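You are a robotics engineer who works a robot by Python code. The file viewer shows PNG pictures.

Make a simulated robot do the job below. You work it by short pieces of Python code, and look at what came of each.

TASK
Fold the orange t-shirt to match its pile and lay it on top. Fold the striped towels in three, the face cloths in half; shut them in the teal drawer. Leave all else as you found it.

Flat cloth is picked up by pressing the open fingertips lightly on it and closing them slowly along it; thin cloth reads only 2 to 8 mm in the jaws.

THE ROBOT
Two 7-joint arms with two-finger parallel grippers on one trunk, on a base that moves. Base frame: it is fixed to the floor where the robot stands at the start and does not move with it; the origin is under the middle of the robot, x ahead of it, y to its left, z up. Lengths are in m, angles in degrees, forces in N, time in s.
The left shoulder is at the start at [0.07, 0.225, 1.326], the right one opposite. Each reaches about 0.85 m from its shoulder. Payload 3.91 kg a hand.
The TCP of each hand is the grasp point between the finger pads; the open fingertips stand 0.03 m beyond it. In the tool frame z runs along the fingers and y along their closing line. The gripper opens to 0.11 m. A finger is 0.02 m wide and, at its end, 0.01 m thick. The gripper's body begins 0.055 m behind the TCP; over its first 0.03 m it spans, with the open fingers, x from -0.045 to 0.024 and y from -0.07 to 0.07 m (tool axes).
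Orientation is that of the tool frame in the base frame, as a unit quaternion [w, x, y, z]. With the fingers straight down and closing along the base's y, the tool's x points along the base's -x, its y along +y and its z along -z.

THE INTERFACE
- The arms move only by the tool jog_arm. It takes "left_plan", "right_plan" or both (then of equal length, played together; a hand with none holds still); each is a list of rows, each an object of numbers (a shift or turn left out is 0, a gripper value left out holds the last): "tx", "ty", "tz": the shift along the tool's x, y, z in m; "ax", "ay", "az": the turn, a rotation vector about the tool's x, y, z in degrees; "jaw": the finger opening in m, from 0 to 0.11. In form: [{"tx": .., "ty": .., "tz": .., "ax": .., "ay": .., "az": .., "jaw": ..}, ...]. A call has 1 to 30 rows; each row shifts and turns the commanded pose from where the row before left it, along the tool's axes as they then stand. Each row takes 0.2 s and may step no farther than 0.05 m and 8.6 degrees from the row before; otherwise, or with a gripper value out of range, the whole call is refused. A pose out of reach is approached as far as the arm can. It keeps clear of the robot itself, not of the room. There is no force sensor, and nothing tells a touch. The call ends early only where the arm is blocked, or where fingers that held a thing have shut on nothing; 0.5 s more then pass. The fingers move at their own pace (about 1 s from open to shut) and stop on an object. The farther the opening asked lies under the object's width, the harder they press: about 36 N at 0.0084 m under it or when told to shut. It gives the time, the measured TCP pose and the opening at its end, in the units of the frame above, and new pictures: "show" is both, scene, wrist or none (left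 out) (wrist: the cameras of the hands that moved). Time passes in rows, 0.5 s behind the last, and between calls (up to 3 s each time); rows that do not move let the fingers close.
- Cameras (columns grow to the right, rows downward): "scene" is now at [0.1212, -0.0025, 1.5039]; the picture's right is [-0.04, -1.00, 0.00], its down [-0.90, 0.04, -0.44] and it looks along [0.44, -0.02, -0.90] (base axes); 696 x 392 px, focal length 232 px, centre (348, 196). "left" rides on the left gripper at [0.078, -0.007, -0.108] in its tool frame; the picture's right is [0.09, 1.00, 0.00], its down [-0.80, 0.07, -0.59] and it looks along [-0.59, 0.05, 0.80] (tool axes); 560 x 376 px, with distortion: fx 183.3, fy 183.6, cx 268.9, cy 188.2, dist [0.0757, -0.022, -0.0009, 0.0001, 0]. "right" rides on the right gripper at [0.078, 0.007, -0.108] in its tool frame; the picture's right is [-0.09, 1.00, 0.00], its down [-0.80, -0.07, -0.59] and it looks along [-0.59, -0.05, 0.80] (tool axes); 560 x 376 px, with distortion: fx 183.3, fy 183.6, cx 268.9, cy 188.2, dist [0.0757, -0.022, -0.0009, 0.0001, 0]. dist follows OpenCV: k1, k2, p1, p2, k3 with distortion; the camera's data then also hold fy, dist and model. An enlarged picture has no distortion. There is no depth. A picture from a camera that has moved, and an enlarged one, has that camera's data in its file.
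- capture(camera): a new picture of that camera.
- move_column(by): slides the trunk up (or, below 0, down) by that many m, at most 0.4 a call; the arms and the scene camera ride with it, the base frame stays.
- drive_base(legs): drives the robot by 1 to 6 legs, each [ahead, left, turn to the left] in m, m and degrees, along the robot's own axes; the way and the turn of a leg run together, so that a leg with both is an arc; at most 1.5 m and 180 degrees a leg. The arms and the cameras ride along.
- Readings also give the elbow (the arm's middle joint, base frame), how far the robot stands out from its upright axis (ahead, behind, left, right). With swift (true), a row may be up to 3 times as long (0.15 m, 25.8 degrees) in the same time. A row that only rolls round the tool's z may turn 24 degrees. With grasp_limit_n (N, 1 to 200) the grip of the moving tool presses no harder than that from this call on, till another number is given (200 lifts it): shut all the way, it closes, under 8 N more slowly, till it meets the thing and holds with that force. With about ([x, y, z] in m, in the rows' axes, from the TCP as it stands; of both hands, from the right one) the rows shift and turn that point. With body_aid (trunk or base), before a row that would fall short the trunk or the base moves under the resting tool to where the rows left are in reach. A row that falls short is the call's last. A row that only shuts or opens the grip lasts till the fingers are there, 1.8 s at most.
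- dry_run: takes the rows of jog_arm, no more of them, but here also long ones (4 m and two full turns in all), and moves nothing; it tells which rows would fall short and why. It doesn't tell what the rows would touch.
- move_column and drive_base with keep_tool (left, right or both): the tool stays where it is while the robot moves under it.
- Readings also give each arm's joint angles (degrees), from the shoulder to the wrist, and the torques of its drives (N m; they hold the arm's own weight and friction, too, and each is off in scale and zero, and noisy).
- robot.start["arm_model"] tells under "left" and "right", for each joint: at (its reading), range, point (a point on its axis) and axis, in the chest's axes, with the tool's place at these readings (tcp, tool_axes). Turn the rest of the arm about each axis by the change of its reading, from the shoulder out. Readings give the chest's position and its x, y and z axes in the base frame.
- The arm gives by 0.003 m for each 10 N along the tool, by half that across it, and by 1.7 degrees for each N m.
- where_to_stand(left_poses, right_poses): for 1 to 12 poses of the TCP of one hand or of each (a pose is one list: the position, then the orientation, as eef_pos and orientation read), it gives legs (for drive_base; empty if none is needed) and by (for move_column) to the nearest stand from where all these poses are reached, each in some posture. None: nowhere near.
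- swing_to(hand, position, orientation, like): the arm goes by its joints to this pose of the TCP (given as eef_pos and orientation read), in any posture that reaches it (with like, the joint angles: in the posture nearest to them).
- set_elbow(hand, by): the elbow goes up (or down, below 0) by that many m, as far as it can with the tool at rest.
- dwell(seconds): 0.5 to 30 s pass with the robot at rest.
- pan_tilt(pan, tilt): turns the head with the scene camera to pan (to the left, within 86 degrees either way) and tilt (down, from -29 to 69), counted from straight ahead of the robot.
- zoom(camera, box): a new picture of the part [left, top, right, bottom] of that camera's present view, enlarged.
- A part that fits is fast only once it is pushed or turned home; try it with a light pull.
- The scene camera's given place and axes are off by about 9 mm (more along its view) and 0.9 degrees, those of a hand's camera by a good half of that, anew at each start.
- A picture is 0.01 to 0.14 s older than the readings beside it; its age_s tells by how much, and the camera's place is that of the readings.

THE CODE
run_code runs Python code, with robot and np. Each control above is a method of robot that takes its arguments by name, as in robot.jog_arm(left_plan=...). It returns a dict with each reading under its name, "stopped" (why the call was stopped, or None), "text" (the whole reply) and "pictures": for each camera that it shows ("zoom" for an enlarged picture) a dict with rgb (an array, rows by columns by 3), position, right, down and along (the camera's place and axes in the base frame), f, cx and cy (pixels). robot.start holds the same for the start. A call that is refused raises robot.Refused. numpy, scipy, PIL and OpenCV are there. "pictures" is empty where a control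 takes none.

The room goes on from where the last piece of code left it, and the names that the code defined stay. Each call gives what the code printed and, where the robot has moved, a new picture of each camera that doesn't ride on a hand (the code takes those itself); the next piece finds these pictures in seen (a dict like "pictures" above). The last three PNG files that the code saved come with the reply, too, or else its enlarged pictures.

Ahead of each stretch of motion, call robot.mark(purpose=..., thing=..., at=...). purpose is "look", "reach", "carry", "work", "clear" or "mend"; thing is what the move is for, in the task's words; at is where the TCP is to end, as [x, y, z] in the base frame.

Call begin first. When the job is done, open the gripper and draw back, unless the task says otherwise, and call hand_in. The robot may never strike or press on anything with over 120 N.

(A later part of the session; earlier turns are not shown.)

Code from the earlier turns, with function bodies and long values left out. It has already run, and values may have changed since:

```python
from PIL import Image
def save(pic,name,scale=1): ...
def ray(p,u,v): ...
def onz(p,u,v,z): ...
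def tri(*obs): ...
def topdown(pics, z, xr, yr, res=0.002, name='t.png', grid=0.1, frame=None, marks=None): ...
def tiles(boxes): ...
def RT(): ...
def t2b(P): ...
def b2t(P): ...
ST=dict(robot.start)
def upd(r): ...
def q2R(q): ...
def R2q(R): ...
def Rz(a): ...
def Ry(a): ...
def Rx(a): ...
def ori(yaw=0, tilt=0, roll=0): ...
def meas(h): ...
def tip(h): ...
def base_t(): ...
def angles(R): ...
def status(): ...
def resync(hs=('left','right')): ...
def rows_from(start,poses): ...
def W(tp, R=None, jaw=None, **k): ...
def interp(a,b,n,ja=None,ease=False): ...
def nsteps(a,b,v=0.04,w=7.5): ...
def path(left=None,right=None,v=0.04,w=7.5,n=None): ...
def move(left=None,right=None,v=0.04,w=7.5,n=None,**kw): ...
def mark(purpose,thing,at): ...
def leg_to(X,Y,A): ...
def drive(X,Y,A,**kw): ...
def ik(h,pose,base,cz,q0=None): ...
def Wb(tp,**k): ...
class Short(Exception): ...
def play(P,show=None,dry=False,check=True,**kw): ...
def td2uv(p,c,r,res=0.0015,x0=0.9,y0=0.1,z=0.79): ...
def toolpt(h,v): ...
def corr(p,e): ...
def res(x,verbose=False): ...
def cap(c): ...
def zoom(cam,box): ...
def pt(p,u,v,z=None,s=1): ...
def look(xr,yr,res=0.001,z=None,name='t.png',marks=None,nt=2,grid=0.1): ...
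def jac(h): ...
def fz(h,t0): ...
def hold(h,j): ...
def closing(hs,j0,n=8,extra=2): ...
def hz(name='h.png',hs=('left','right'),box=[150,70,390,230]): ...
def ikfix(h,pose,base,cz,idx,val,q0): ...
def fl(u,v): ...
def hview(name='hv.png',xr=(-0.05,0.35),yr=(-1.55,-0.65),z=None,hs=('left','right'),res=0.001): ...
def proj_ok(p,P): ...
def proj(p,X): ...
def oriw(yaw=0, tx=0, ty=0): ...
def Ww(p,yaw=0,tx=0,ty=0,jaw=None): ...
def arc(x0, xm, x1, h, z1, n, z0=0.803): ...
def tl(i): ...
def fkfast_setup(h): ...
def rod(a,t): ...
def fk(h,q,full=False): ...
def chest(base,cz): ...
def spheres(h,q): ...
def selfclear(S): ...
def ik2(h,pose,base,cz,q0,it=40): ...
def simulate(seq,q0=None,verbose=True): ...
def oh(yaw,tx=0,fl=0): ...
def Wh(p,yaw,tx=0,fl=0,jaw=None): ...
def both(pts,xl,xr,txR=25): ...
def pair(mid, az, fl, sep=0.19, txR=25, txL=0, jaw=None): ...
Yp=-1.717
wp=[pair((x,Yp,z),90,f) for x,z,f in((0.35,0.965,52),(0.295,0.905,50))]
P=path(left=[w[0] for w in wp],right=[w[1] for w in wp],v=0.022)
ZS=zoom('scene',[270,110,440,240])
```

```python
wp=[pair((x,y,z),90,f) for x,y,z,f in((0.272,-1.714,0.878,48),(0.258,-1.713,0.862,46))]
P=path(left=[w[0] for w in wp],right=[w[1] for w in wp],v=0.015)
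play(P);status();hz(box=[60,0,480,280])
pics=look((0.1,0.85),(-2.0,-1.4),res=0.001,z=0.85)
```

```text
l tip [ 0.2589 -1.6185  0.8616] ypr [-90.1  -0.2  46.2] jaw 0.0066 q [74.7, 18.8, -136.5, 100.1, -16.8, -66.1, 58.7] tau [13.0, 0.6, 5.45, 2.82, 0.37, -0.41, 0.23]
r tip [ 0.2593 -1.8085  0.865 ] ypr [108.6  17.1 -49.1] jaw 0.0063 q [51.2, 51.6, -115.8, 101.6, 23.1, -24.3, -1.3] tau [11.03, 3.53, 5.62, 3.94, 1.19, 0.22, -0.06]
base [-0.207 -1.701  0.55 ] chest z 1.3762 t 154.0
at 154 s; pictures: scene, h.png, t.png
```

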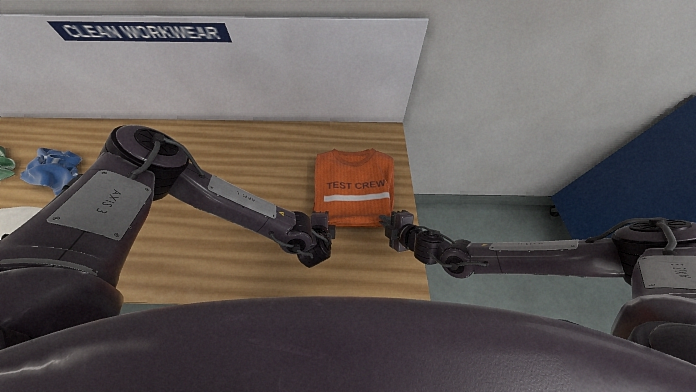

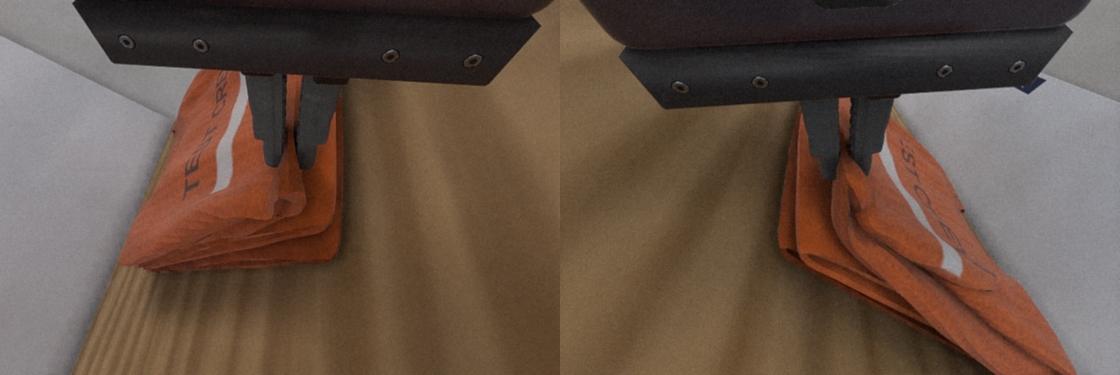

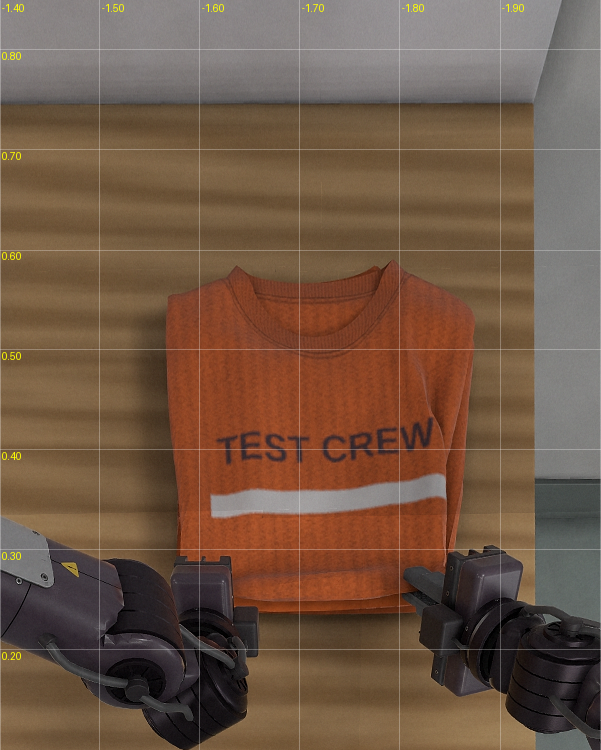

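```python
mark('clear','orange t-shirt',(0.15,-1.60,0.94))
wp=[pair((0.256,-1.713,0.864),90,44,jaw=0.026),pair((0.225,-1.713,0.876),90,40),pair((0.17,-1.713,0.92),90,35,sep=0.26,txR=15)]
P=path(left=[w[0] for w in wp],right=[w[1] for w in wp],v=[0.002,0.015,0.03])
play(P);status();hz(box=[0,0,560,376])
pics=look((0.1,0.85),(-2.0,-1.4),res=0.001,z=0.85);ZS=zoom('scene',[295,140,415,235]);save(ZS,'z.png',1.5)
```

```text
l tip [ 0.1705 -1.5827  0.9199] ypr [-89.7   0.1  35. ] jaw 0.0257 q [70.8, 39.2, -120.0, 122.8, -41.5, -68.0, 62.9] tau [10.93, 0.55, 5.41, 3.92, 0.42, -0.41, 0.1]
r tip [ 0.1699 -1.8432  0.923 ] ypr [ 98.8  12.3 -35.8] jaw 0.0264 q [56.4, 67.2, -116.2, 127.3, 7.5, -43.7, 3.7] tau [7.58, 3.86, 5.24, 4.77, 1.1, 0.2, -0.1]
base [-0.207 -1.701  0.55 ] chest z 1.3767 t 156.6
at 157 s; pictures: scene, h.png, t.png, z.png
```

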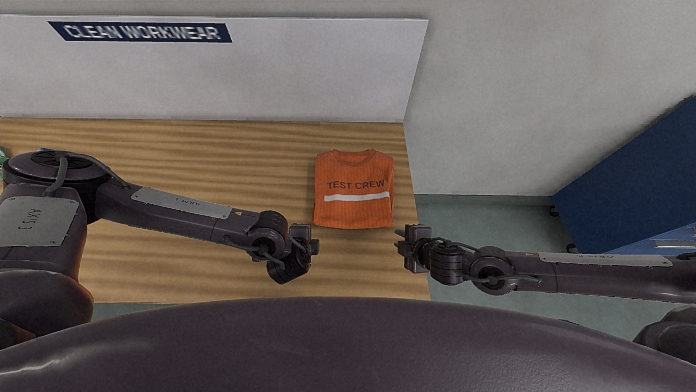

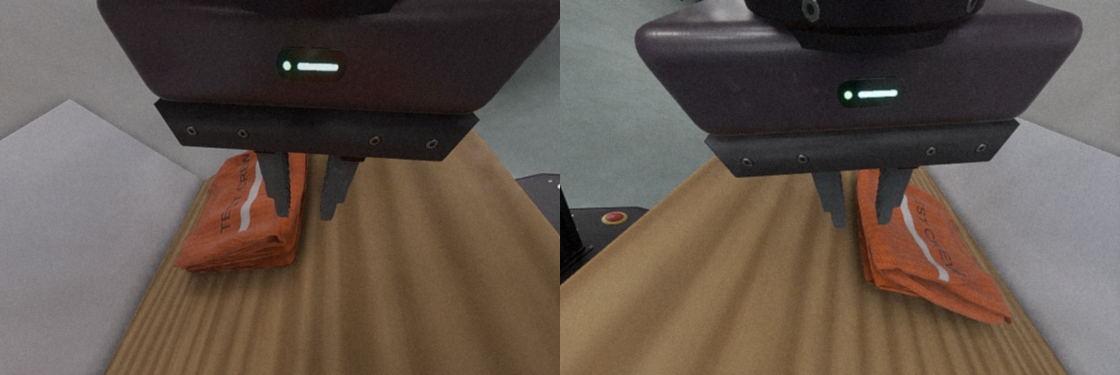

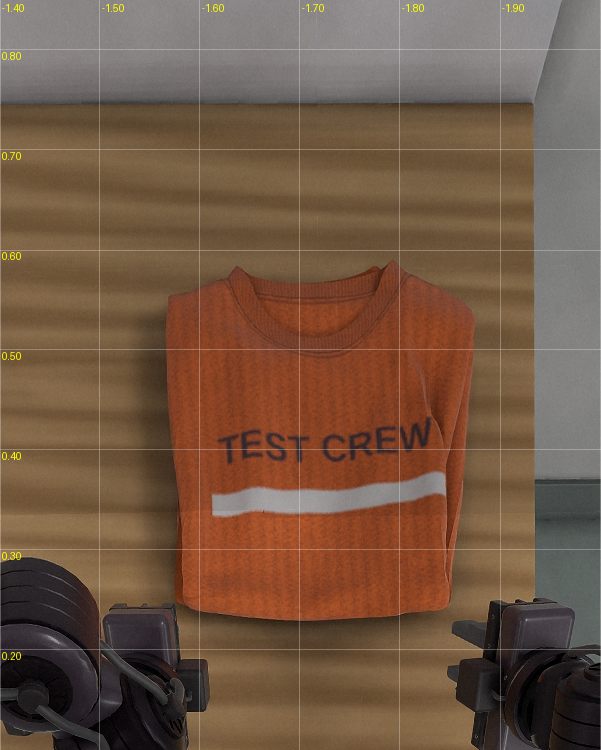

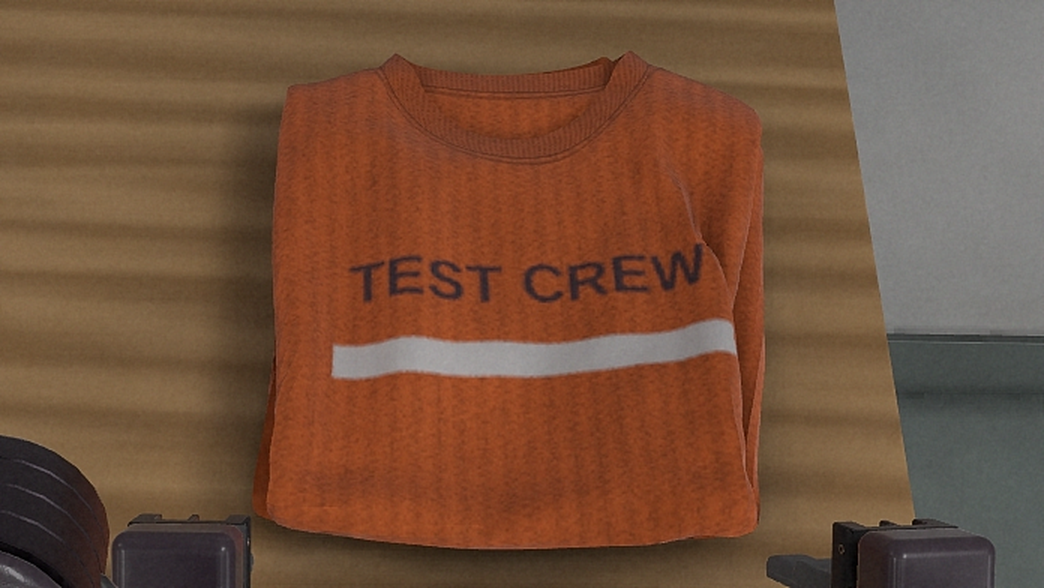

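```python
ZL=zoom('left',[250,95,400,235]);ZR=zoom('right',[95,45,275,215])
Image.fromarray(np.hstack([ZL['rgb'][::-1,::-1],ZR['rgb'][::-1,::-1]])).resize((1680,562),Image.LANCZOS).save('h.png')
print(ZL['rgb'].shape,ZR['rgb'].shape)
```

```text
(375, 560, 3) (375, 560, 3)
at 157 s; pictures: h.png
```

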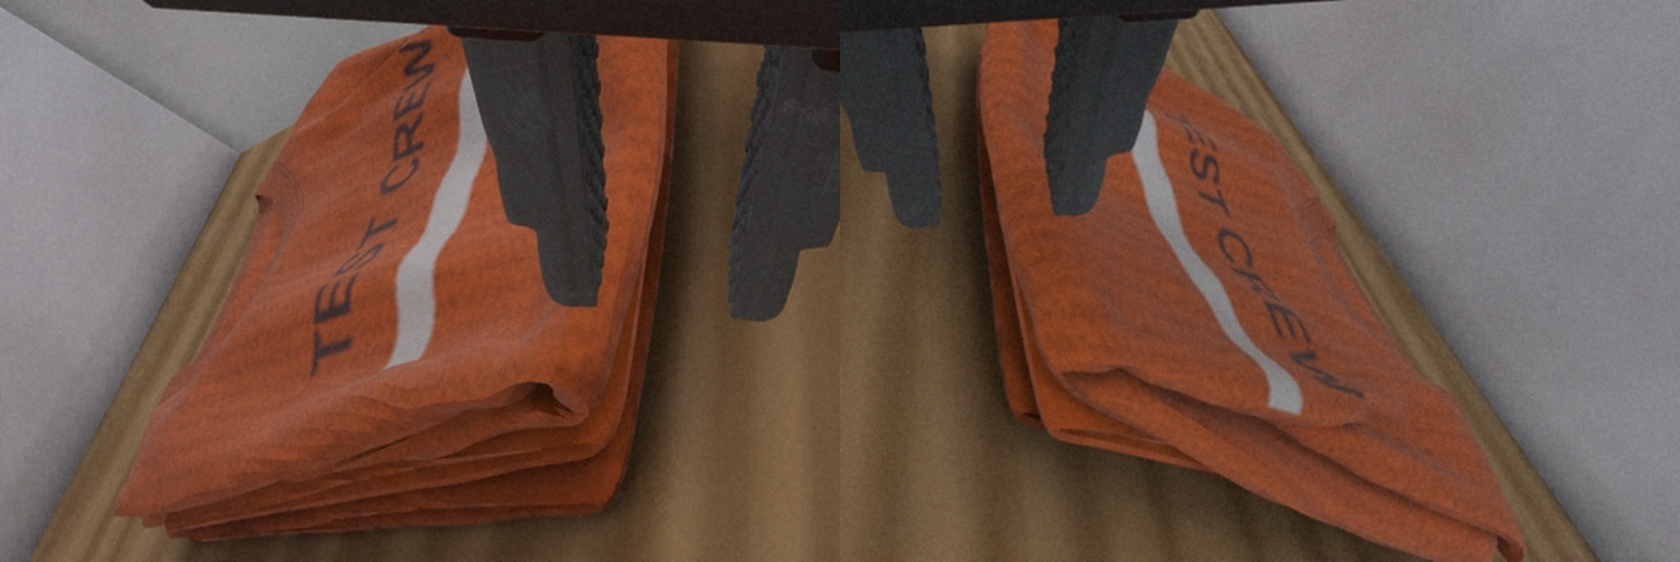

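```python
mark('reach','blue striped towel',(0.43,-0.42,0.90))
drive(-0.13,-0.48,0);status()
pics=look((0.2,0.8),(-0.75,0.05),res=0.0008,z=0.815)
S=cap('scene');print(proj(S,t2b([[0.52,-0.49,0.82],[0.52,-0.19,0.82]])))
```

```text
base [-0.129 -0.475  0.05 ]
l tip [ 0.2494 -0.3622  0.92  ] ypr [-90.2   0.1  35. ] jaw 0.0257 q [70.8, 39.2, -120.0, 122.8, -41.5, -68.0, 62.9] tau [10.46, 0.64, 5.76, 4.17, 0.28, -0.47, 0.14]
r tip [ 0.2466 -0.6222  0.9221] ypr [ 98.5  12.2 -35.8] jaw 0.0264 q [56.3, 67.0, -116.1, 127.1, 7.6, -43.7, 3.7] tau [8.22, 3.78, 5.36, 4.89, 0.98, 0.21, -0.04]
base [-0.129 -0.475  0.05 ] chest z 1.3767 t 163.2
[[351.5642 181.4825]
 [274.7581 180.7466]]
at 163 s; pictures: scene, t.png
```

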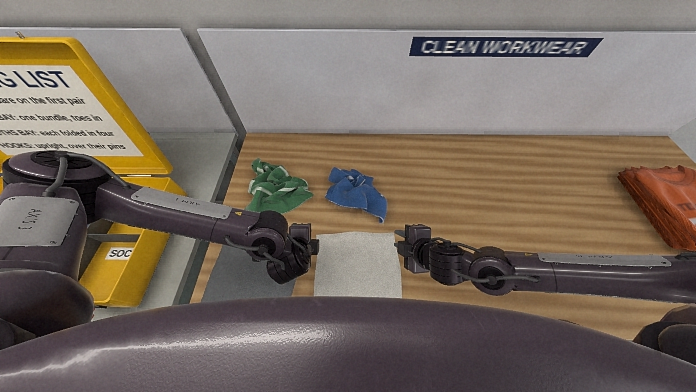

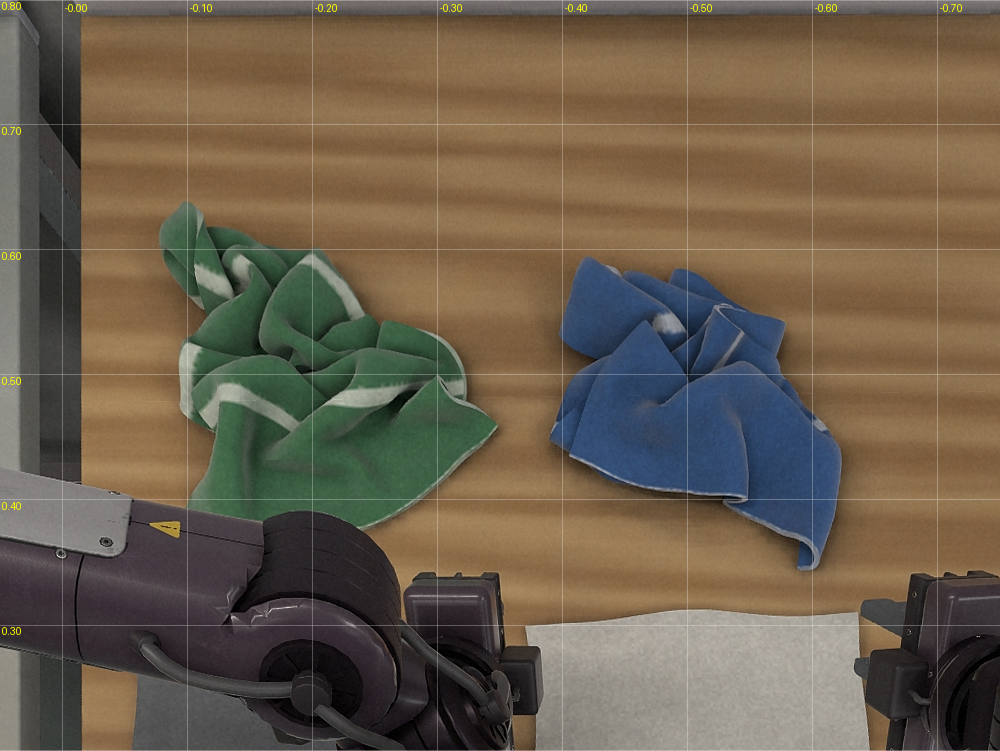

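```python
ZS=zoom('scene',[318,162,398,228]);save(ZS,'z.png',2)
Lc=cap('left');Rc=cap('right')
C=t2b([[0.42,-0.5,0.82]])
print(proj(Lc,C),proj(Rc,C))
def zat(cam,P,r=40):
    c=cap(cam);u,v=proj(c,t2b([P]))[0];h,w=c['rgb'].shape[:2];k=w/h
    return zoom(cam,[max(0,u-r*k),max(0,v-r),min(w,u+r*k),min(h,v+r)])
ZL=zat('left',(0.42,-0.5,0.82),60);ZR=zat('right',(0.42,-0.52,0.82),70)
save(ZL,'l.png',2);save(ZR,'r.png',2)
```

```text
[[300.5684 183.1679]] [[230.3137 145.1366]]
at 163 s; pictures: z.png, l.png, r.png
```

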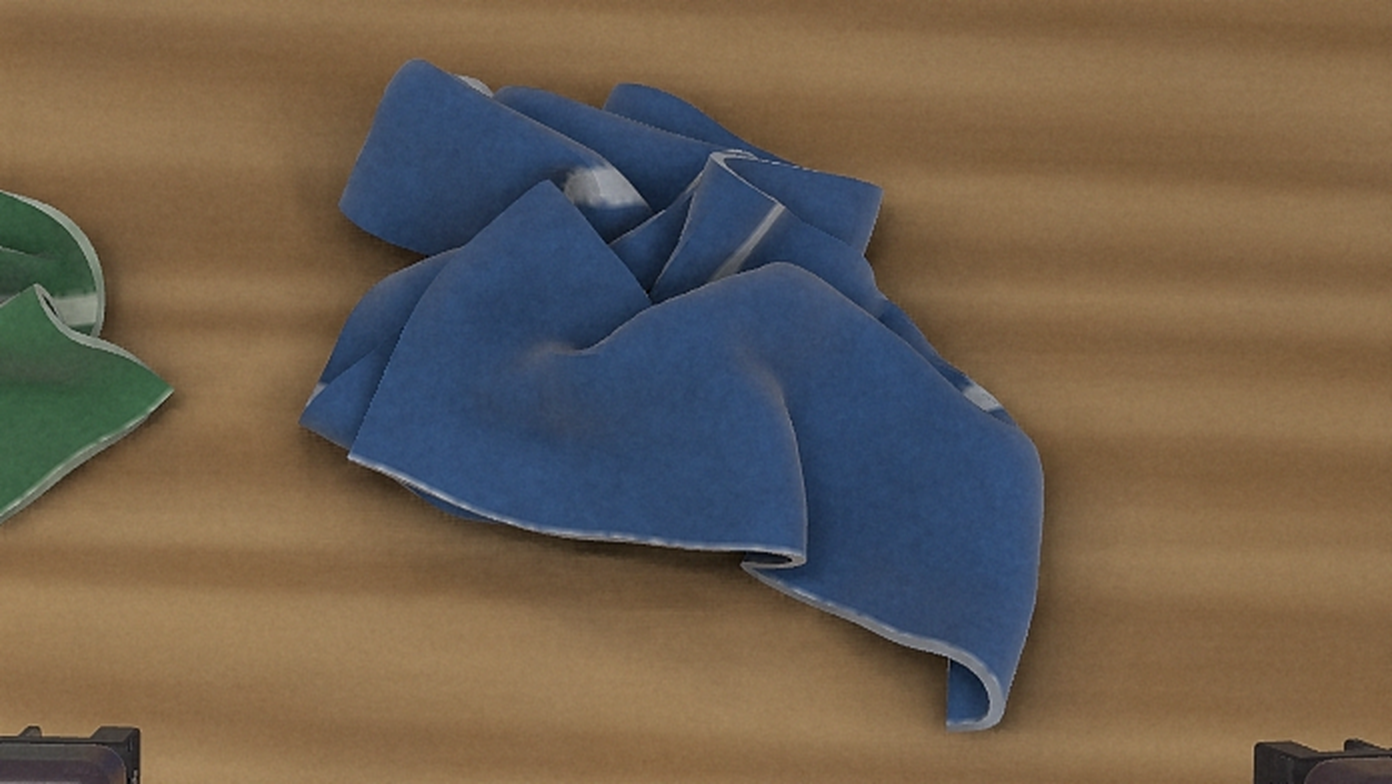

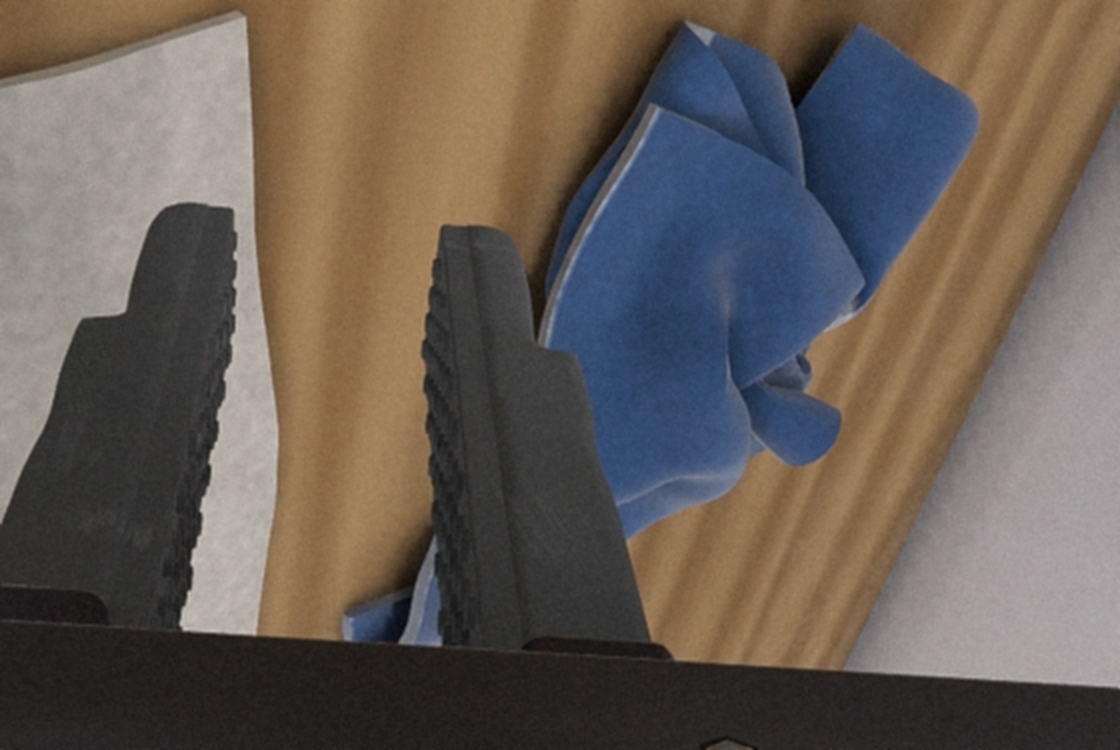

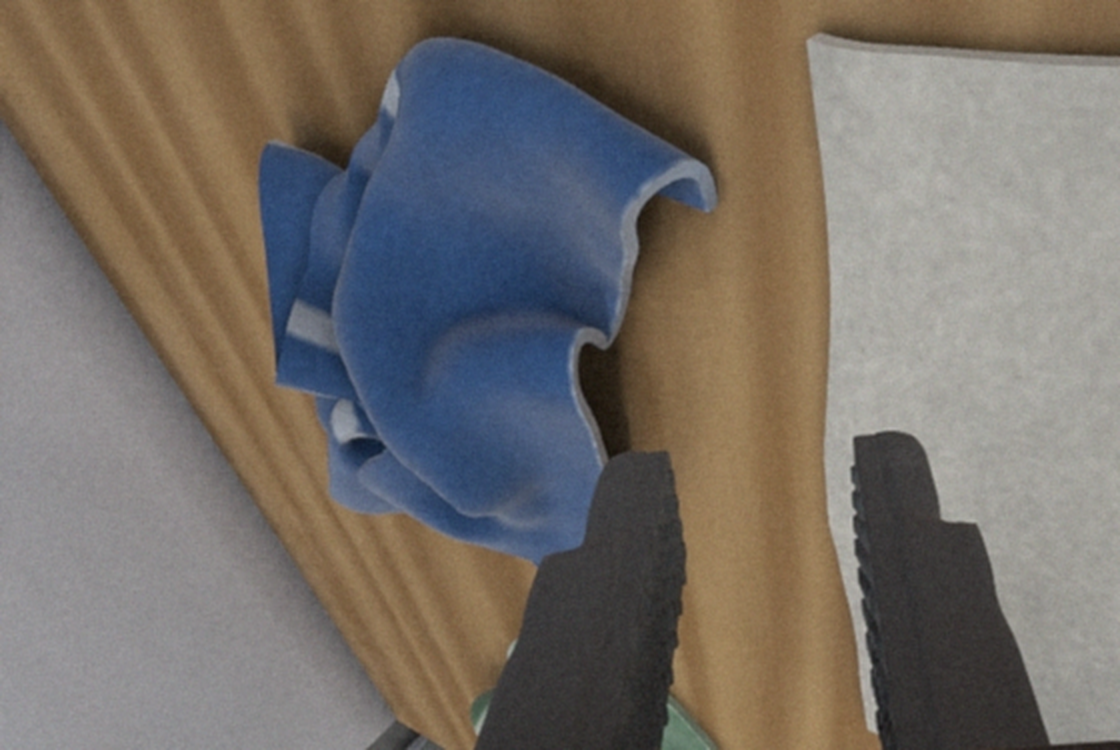

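```python
def T(*o):
    X,e=tri(*[(p,u/s,v/s) for p,u,v,s in o]);return b2t(X),e
for nm,o in dict(cL=[(ZS,349,458,2),(ZL,652,104,2)],under=[(ZS,301,425,2),(ZL,686,21,2)],cR=[(ZS,947,724,2),(ZR,710,210,2),(ZL,345,615,2)],s1=[(ZS,803,555,2),(ZR,585,333,2)],s2=[(ZS,743,566,2),(ZR,607,342,2)],peak=[(ZS,552,181,2),(ZL,863,285,2)],w=[(ZR,812,38,2)]).items():
    if len(o)>1: print(nm,T(*o))
def curve(pa,A_,pb,B_,s=2):
    B_=np.array(B_,float);Bd=np.concatenate([np.linspace(B_[i],B_[i+1],30) for i in range(len(B_)-1)])
    for a in A_:
        c=[tri((pa,a[0]/s,a[1]/s),(pb,b[0]/s,b[1]/s)) for b in Bd];k=np.argmin([x[1][0] for x in c]);print(a,b2t(c[k][0]),c[k][1][0])
curve(ZS,[(400,480),(450,500),(520,525)],ZL,[(652,104),(610,185),(570,260),(542,335)])
print();curve(ZS,[(850,615),(900,638),(950,655),(985,680),(997,710)],ZR,[(620,320),(628,260),(630,215),(655,182),(690,165),(708,185),(710,210)])
print();curve(ZS,[(420,488),(460,517)],ZL,[(640,115),(600,170),(570,215),(552,275)])
print(pt(ZR,812,38,s=2,z=0.804),pt(ZL,243,13,s=2,z=0.804))
```

```text
cL (array([ 0.4317, -0.4069,  0.819 ]), [0.0017, 0.0017])
under (array([ 0.4514, -0.3892,  0.8074]), [0.0008, 0.0008])
cR (array([ 0.3484, -0.5886,  0.8061]), [0.0018, 0.0011, 0.0027])
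s1 (array([ 0.3965, -0.5453,  0.8231]), [0.0017, 0.0017])
s2 (array([ 0.4032, -0.5289,  0.8067]), [0.0002, 0.0002])
peak (array([ 0.5109, -0.4689,  0.8587]), [0.001, 0.001])
(400, 480) [ 0.4269 -0.4219  0.8166] 0.0001
(450, 500) [ 0.4202 -0.4377  0.8162] 0.0
(520, 525) [ 0.4122 -0.4595  0.8151] 0.0001

(850, 615) [ 0.3875 -0.5615  0.8044] 0.0
(900, 638) [ 0.3732 -0.5749  0.8176] 0.0
(950, 655) [ 0.3657 -0.589   0.8216] 0.0
(985, 680) [ 0.3468 -0.5953  0.8437] 0.0
(997, 710) [ 0.3507 -0.6028  0.8155] 0.0

(420, 488) [ 0.4288 -0.4276  0.8086] 0.0001
(460, 517) [ 0.4181 -0.4406  0.8092] 0.0001
[ 0.3141 -0.6353  0.804 ] [ 0.3015 -0.3708  0.804 ]
at 163 s; pictures: none, as the robot has not moved
```

```python
YAW={'left':-90,'right':90}
def oq(h,head=0,tx=0,lat=0):
    # jaws across the cloth's edge; lean toward heading by tx; lat>0 leans the fingers inward
    s=-1 if h=='left' else 1
    return Rz(head)@Ry(-tx)@Rx(s*lat)@ori(yaw=YAW[h])
def scoop(h,edge,zpad,s,head,tx=65,op=0.055,jaw=None,dz=0):
    hv=np.array([np.cos(np.radians(head)),np.sin(np.radians(head)),0])
    c=np.r_[edge[:2],zpad]+hv*(s+op/2*np.cos(np.radians(tx)))+[0,0,op/2*np.sin(np.radians(tx))+dz]
    return W(c,R=oq(h,head,tx),jaw=jaw)
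eL=(0.426,-0.424);eR=(0.371,-0.580)
mark('reach','blue striped towel',(0.43,-0.425,0.85))
P=path(left=[scoop('left',eL,0.812,-0.03,-22,jaw=0.055,dz=0.025),scoop('left',eL,0.812,-0.012,-22)],right=[scoop('right',eR,0.8115,-0.03,-15,jaw=0.055,dz=0.025),scoop('right',eR,0.8115,-0.012,-15)],v=[0.03,0.015])
print(simulate([(base_t(),1.376,P['left'][i],P['right'][i]) for i in (2,4,-1)])[0])
play(P);status()
ZL=zat('left',(0.426,-0.424,0.815),45);ZR=zat('right',(0.371,-0.58,0.815),45);ZS=zoom('scene',[318,162,398,228])
save(ZL,'l.png',1.5);save(ZR,'r.png',1.5);save(ZS,'z.png',1.5)
```

```text
[  54   41 -121  107   34  -54  -14] e0.000 self0.044 body0.14 | [  38   44 -111  109   54  -58  -28] e0.000 self0.044 body0.13 arms0.136
[  43   37 -110   91   39  -35  -25] e0.000 self0.066 body0.13 | [ 25  26 -99  88  74 -52 -47] e0.000 self0.057 body0.09 arms0.099
[  37   29 -102   73   37  -22  -26] e0.000 self0.078 body0.10 | [ 20  16 -91  68  71 -44 -43] e0.000 self0.062 body0.06 arms0.080
[0.    0.044 0.056 0.08 ]
l tip [ 0.4268 -0.4237  0.8359] ypr [-112.     0.3   65. ] jaw 0.0545 q [55.9, 21.1, -135.4, 71.3, 43.1, -36.1, -0.8] tau [13.79, 0.89, 4.86, 1.58, 1.62, -0.07, 0.11]
r tip [ 0.372  -0.5796  0.8364] ypr [ 74.9  -0.2 -65. ] jaw 0.0554 q [39.2, 14.9, -121.8, 68.2, 69.3, -67.9, -21.0] tau [11.33, -1.03, 4.1, 2.81, 1.29, 0.24, -0.08]
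base [-0.129 -0.475  0.05 ] chest z 1.377 t 166.3
at 166 s; pictures: scene, l.png, r.png, z.png
```

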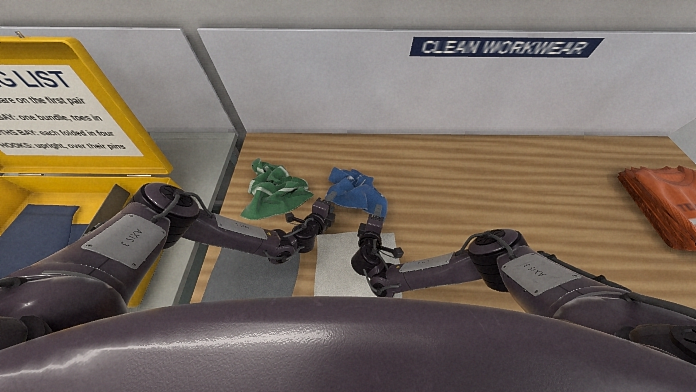

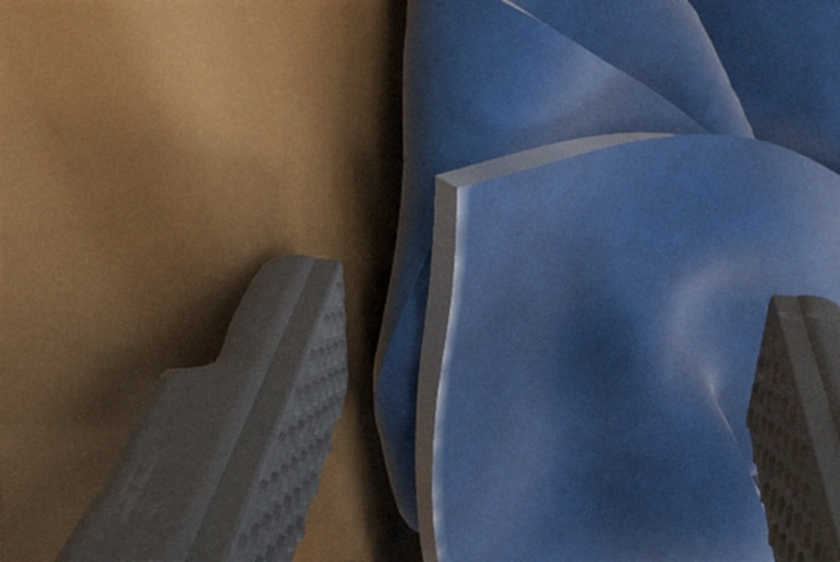

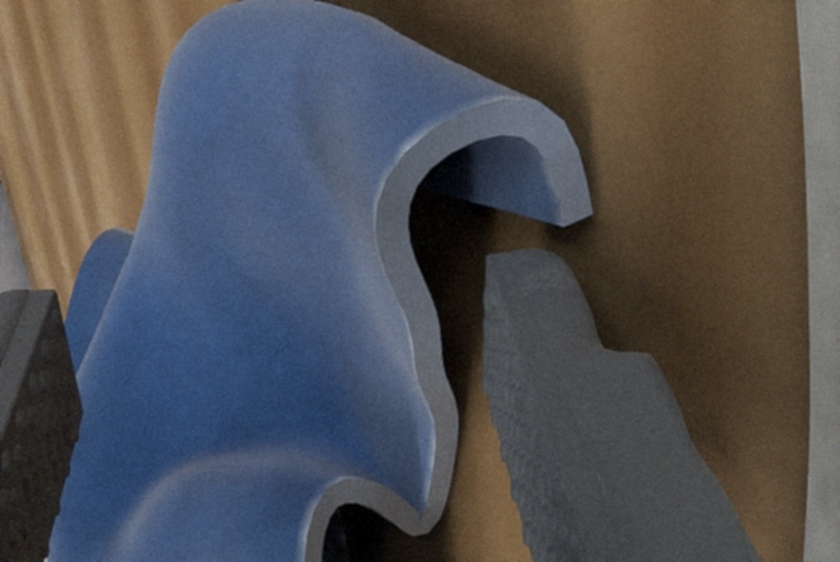

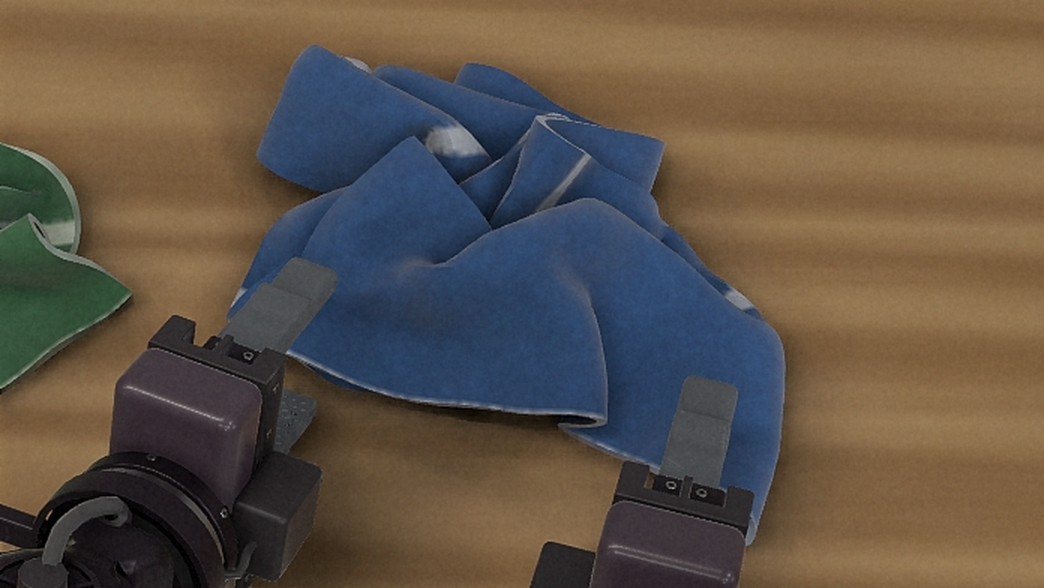

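```python
print(T((ZS,352,455,2),(ZL,457,186,1.5)),T((ZS,349,460,2),(ZL,436,175,1.5)))
print(T((ZS,947,727,2),(ZR,590,215,1.5)),T((ZS,743,566,2),(ZR,428,530,1.5)))
def curve(pa,A_,sa,pb,B_,sb):
    B_=np.array(B_,float);Bd=np.concatenate([np.linspace(B_[i],B_[i+1],30) for i in range(len(B_)-1)])
    for a in A_:
        c=[tri((pa,a[0]/sa,a[1]/sa),(pb,b[0]/sb,b[1]/sb)) for b in Bd];k=np.argmin([x[1][0] for x in c]);print(a,b2t(c[k][0]),c[k][1][0])
print('L underside');curve(ZL,[(434,250),(425,350),(417,450)],1.5,ZS,[(349,460),(400,484),(450,504),(520,529)],2)
print('L lower layer');curve(ZL,[(390,310),(375,400)],1.5,ZS,[(301,425),(350,452),(420,492),(460,517)],2)
print('R underside');curve(ZR,[(440,165),(412,200),(415,260),(440,320),(445,380)],1.5,ZS,[(800,598),(850,620),(900,643),(945,657),(975,675),(987,700)],2)
def fingerpts(h):
    p,R=meas(h);o=ST[h+'_gripper_width']/2
    return [p+R@np.array([x,s*o,0.03]) for s in(1,-1) for x in(0.008,-0.008)]
for h,Z in(('left',ZL),('right',ZR)): F=np.array(fingerpts(h));print(h,F,proj(Z,t2b(F))*1.5)
```

```text
(array([ 0.4309, -0.4064,  0.8232]), [0.0014, 0.0014]) (array([ 0.4307, -0.4052,  0.8205]), [0.0014, 0.0014])
(array([ 0.3521, -0.5879,  0.8013]), [0.0005, 0.0005]) (array([ 0.4046, -0.5275,  0.805 ]), [0.0002, 0.0002])
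L underside
(434, 250) [ 0.4269 -0.4169  0.8186] 0.0001
(425, 350) [ 0.4209 -0.4316  0.8172] 0.0
(417, 450) [ 0.4148 -0.4493  0.8153] 0.0
L lower layer
(390, 310) [ 0.4247 -0.4301  0.8097] 0.0001
(375, 400) [ 0.4164 -0.4397  0.8106] 0.0013
R underside
(440, 165) [ 0.3548 -0.5975  0.8195] 0.0001
(412, 200) [ 0.3615 -0.5934  0.8206] 0.0
(415, 260) [ 0.3688 -0.5841  0.8176] 0.0001
(440, 320) [ 0.3764 -0.5729  0.8111] 0.0001
(445, 380) [ 0.3846 -0.561   0.8074] 0.0001
left [[ 0.4405 -0.4204  0.8606]
 [ 0.4345 -0.4353  0.8607]
 [ 0.419  -0.4121  0.8112]
 [ 0.413  -0.4269  0.8113]] [[767.0722 281.3913]
 [747.46   384.9901]
 [347.594  250.2134]
 [352.5002 357.3945]]
right [[ 0.3586 -0.5843  0.8114]
 [ 0.3628 -0.5689  0.8113]
 [ 0.3813 -0.5903  0.8616]
 [ 0.3854 -0.5748  0.8615]] [[494.7587 254.6326]
 [492.4641 362.864 ]
 [ 72.7458 288.27  ]
 [ 95.1081 392.7083]]
at 166 s; pictures: none, as the robot has not moved
```

```python
eL=(0.425,-0.422);eR=(0.368,-0.584)
move(left=[scoop('left',eL,0.816,-0.008,-22),scoop('left',eL,0.8165,0.024,-22)],right=[scoop('right',eR,0.8125,-0.009,-15),scoop('right',eR,0.8135,0.024,-15)],v=[0.01,0.008])
ZL=zat('left',(0.436,-0.424,0.83),55);ZR=zat('right',(0.381,-0.58,0.83),55)
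Image.fromarray(np.hstack([ZL['rgb'][::-1,::-1],ZR['rgb'][::-1,::-1]])).save('h0.png')
```

```text
at 168 s; pictures: scene, h0.png
```

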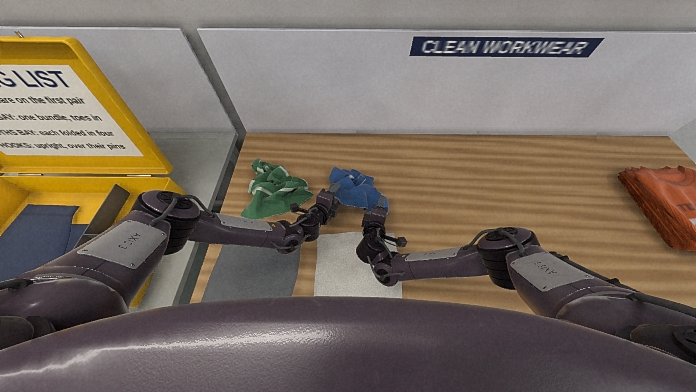

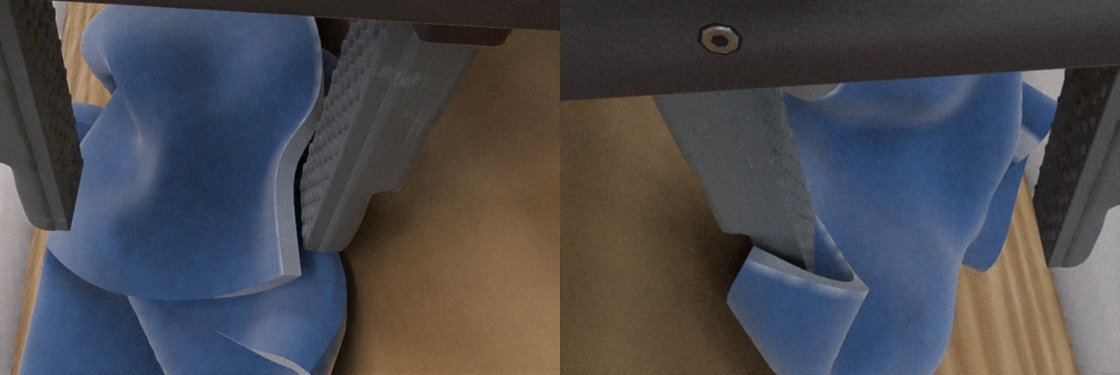

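```python
ZS2=zoom('scene',[316,165,396,225]);save(ZS2,'z.png',1.5)
save(ZL,'l.png',1.5)
F=np.array(fingerpts('left'));print(F,proj(ZL,t2b(F))*1.5)
p,R=meas('left');o=ST['left_gripper_width']/2
print([ (z,proj(ZL,t2b(p+R@np.array([0.009,-o,z])))*1.5) for z in(0.03,0.02,0.01,0)])
```

```text
[[ 0.4729 -0.4315  0.865 ]
 [ 0.467  -0.4463  0.865 ]
 [ 0.4515 -0.423   0.8156]
 [ 0.4455 -0.4379  0.8156]] [[730.688  205.1428]
 [714.6928 289.4249]
 [388.9794 179.553 ]
 [392.9553 266.7677]]
[(0.03, array([[388.7142, 173.736 ]])), (0.02, array([[377.3316, 203.0159]])), (0.01, array([[364.5715, 235.839 ]])), (0, array([[350.1681, 272.8895]]))]
at 168 s; pictures: z.png, l.png
```

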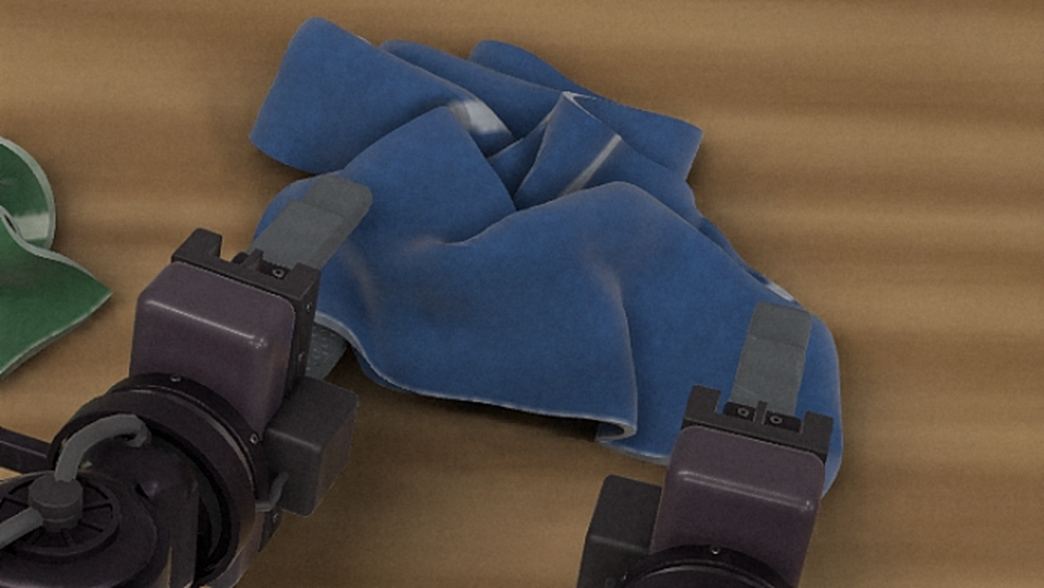

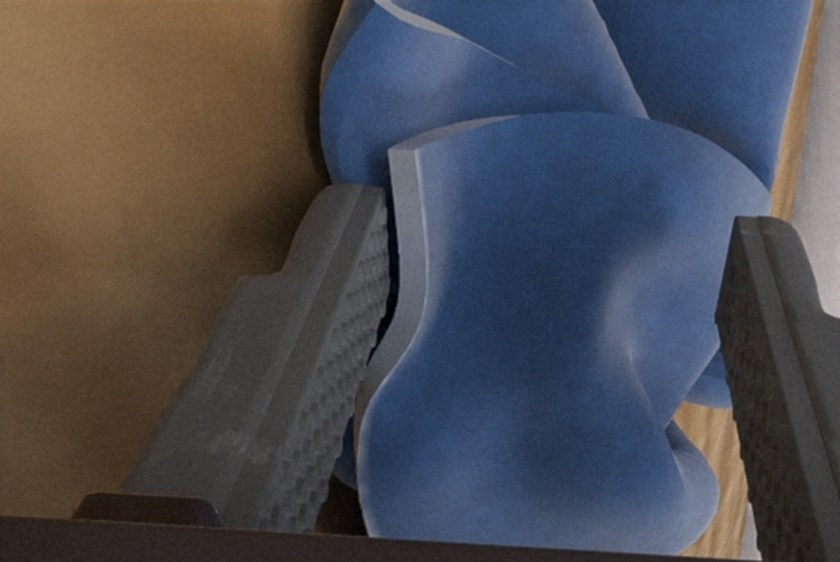

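```python
play({'left':[scoop('left',eL,0.8165,0.026,-22,jaw=0.028),hold('left',0)],'right':[scoop('right',eR,0.8135,0.022,-15,jaw=0.028),hold('right',0)]},check=False) if False else None
a=scoop('left',eL,0.8165,0.026,-22);b=scoop('right',eR,0.8135,0.022,-15)
play({'left':[a[:2]+(0.03,),a[:2]+(0,)],'right':[b[:2]+(0.03,),b[:2]+(0,)]},check=False)
status();hz();ZS2=zoom('scene',[316,165,396,225]);save(ZS2,'z.png',1.5)
```

```text
l tip [ 0.4612 -0.4354  0.8407] ypr [-111.9    0.3   64.9] jaw 0.0026 q [52.9, 21.2, -124.7, 66.7, 36.3, -30.5, -3.6] tau [13.61, -0.38, 4.92, 1.61, 1.79, 0.1, 0.08]
r tip [ 0.4023 -0.5932  0.8392] ypr [ 74.9  -0.2 -65.4] jaw 0.0023 q [39.8, 17.6, -116.8, 67.8, 61.9, -64.1, -17.6] tau [11.9, -1.38, 4.45, 2.28, 1.37, 0.21, -0.07]
base [-0.129 -0.475  0.05 ] chest z 1.3765 t 169.1
at 169 s; pictures: scene, h.png, z.png
```

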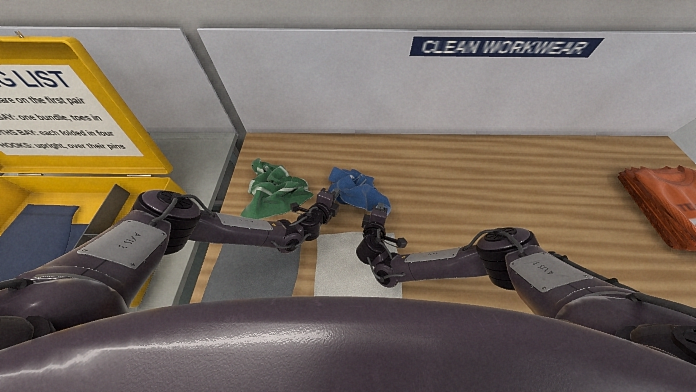

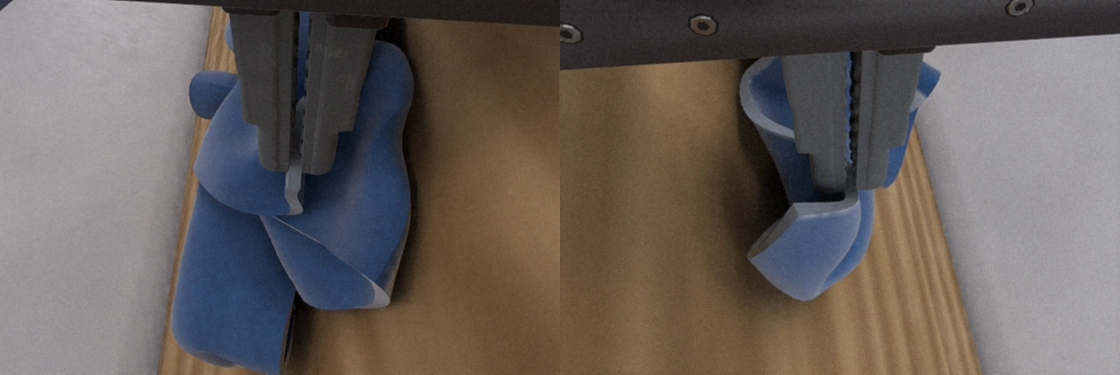

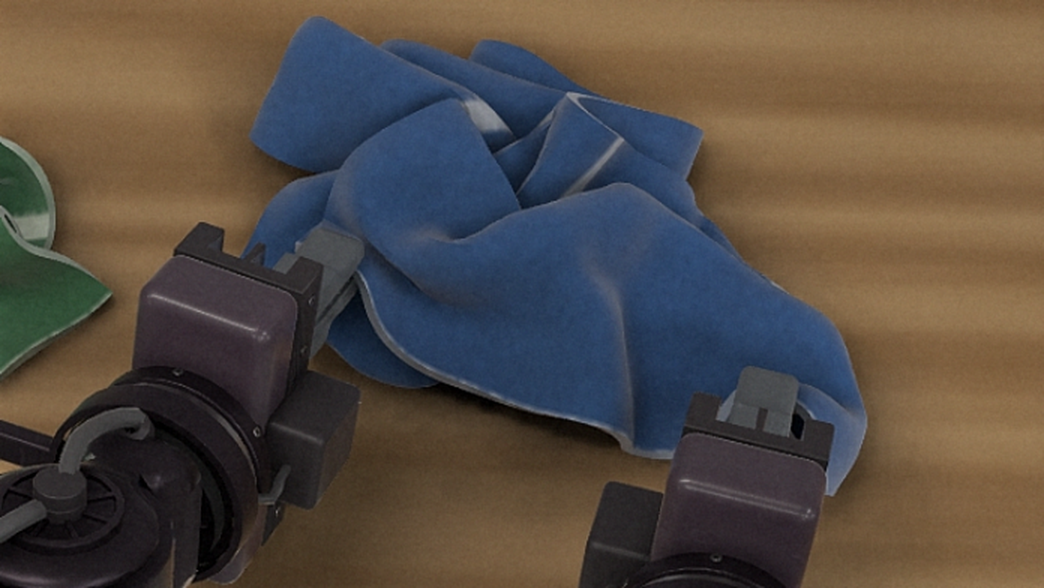

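```python
def duo(mid,sep,head=0,tx=65,hl=0,hr=0,lat=0,jaw=None,dz=0):
    mid=np.array(mid,float);Q=Rz(head)
    return W(mid+Q@[0,sep/2,dz],R=oq('left',head+hl,tx,lat),jaw=jaw),W(mid+Q@[0,-sep/2,-dz],R=oq('right',head+hr,tx,lat),jaw=jaw)
def go(wp,v=0.035,w=7.5,**k): return play(path(left=[x[0] for x in wp],right=[x[1] for x in wp],v=v,w=w),**k)
mark('work','blue striped towel',(0.46,-0.39,1.37))
wp=[duo((0.43,-0.514,0.90),0.195,-15,65,-4,4),duo((0.44,-0.51,1.02),0.222,-6,65,-3,10),duo((0.48,-0.50,1.36),0.225,0,65,-3,12)]
go(wp,v=[0.02,0.03,0.04]);status()
ZS2=zoom('scene',[230,10,480,230]);save(ZS2,'z.png',1.8);hz(box=[0,0,560,376])
```

```text
l tip [ 0.4808 -0.3868  1.3595] ypr [-93.   -0.1  64.8] jaw 0.0026 q [42.0, -9.6, -4.8, 115.4, -70.4, -98.5, -20.4] tau [14.56, -1.98, -0.42, 4.72, 0.88, 0.26, 0.22]
r tip [ 0.4798 -0.6112  1.3606] ypr [101.8  -0.1 -65.1] jaw 0.002 q [88.4, 52.2, -60.0, 119.1, -71.3, -37.5, 40.6] tau [15.18, -0.03, 8.86, -1.52, 1.21, -0.7, -0.08]
base [-0.129 -0.475  0.05 ] chest z 1.3764 t 174.2
at 175 s; pictures: scene, z.png, h.png
```

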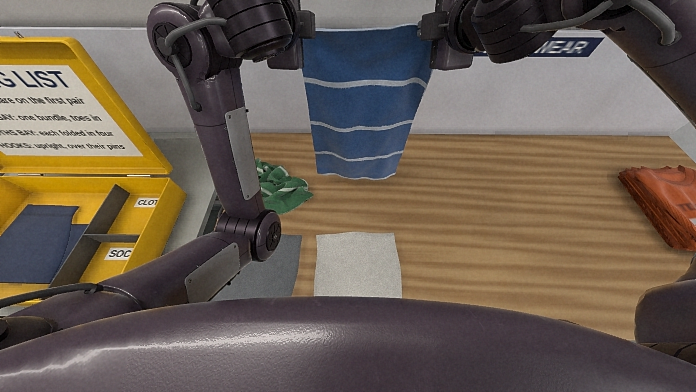

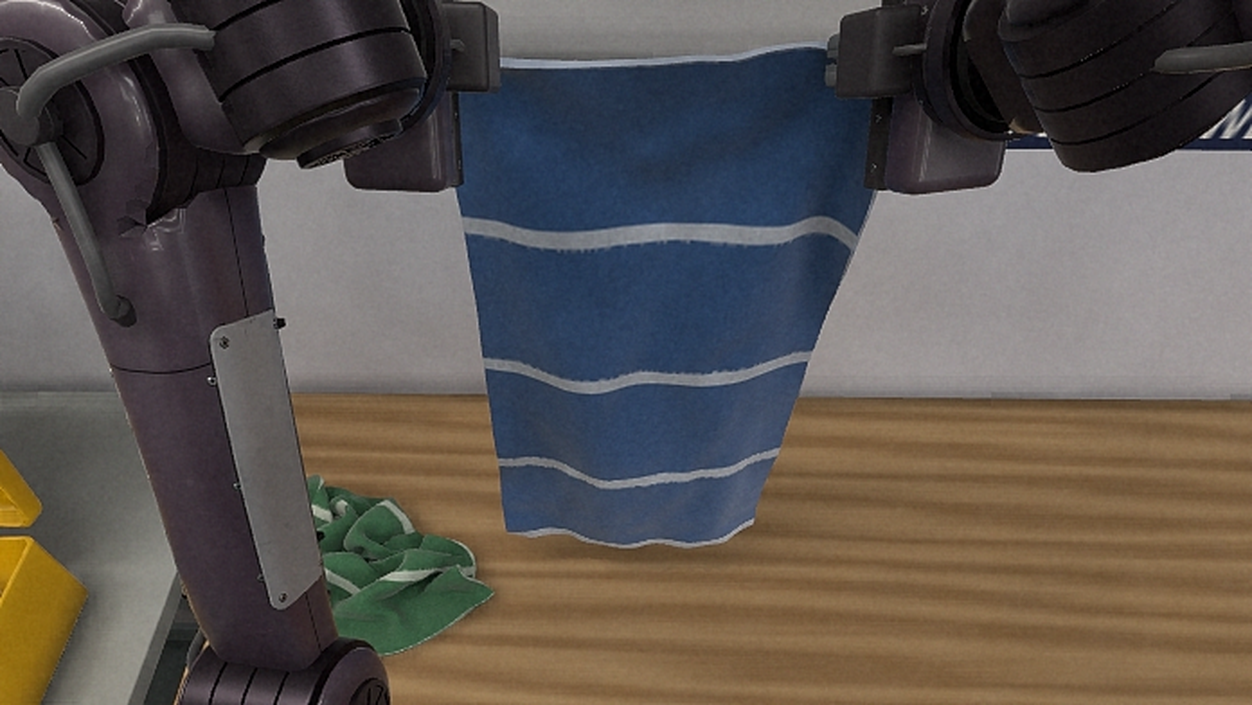

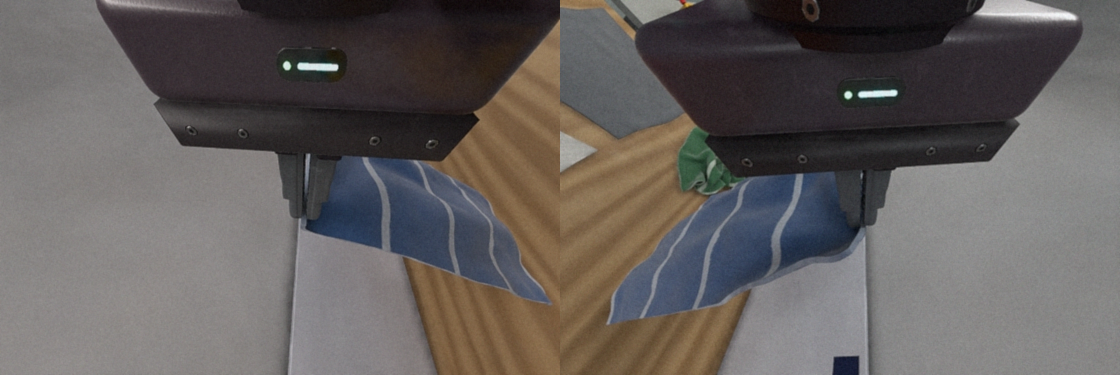

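```python
ZL=zoom('left',[0,0,560,376]);ZR=zoom('right',[0,0,560,376]);H,Wd=ZL['rgb'].shape[:2]
print(T((ZS2,505,531,1.8),(ZL,Wd-1-551,H-1-303,1)),T((ZS2,754,523,1.8),(ZR,Wd-1-(608-560),H-1-324,1)))
print('mid stripe',T((ZS2,484,364,1.8),(ZL,Wd-1-458,H-1-273,1)),T((ZS2,811,356,1.8),(ZR,Wd-1-(695-560),H-1-306,1)))
mark('carry','blue striped towel',(0.08,-1.12,0.84))
drive(-0.2,-1.24,0);status()
```

```text
(array([ 0.4981, -0.3658,  0.8874]), [0.0011, 0.0011]) (array([ 0.5213, -0.6472,  0.8765]), [0.0013, 0.0013])
mid stripe (array([ 0.497 , -0.3748,  1.1263]), [0.0014, 0.0014]) (array([ 0.5076, -0.6502,  1.1293]), [0.0017, 0.0017])
base [-0.204 -1.234 -0.15 ]
l tip [ 0.4088 -1.1517  1.3592] ypr [-93.2  -0.1  64.8] jaw 0.0026 q [42.1, -9.3, -5.0, 115.3, -70.4, -98.4, -20.1] tau [14.47, -2.29, -0.05, 4.61, 0.84, 0.34, 0.2]
r tip [ 0.4068 -1.3761  1.3608] ypr [101.6  -0.1 -65.2] jaw 0.002 q [88.4, 52.2, -60.0, 119.1, -71.2, -37.5, 40.6] tau [14.33, 0.32, 8.73, -1.36, 1.33, -0.67, -0.14]
base [-0.204 -1.234 -0.15 ] chest z 1.3764 t 182.9
at 183 s; pictures: scene, 407_zoom.png, 408_zoom.png
```

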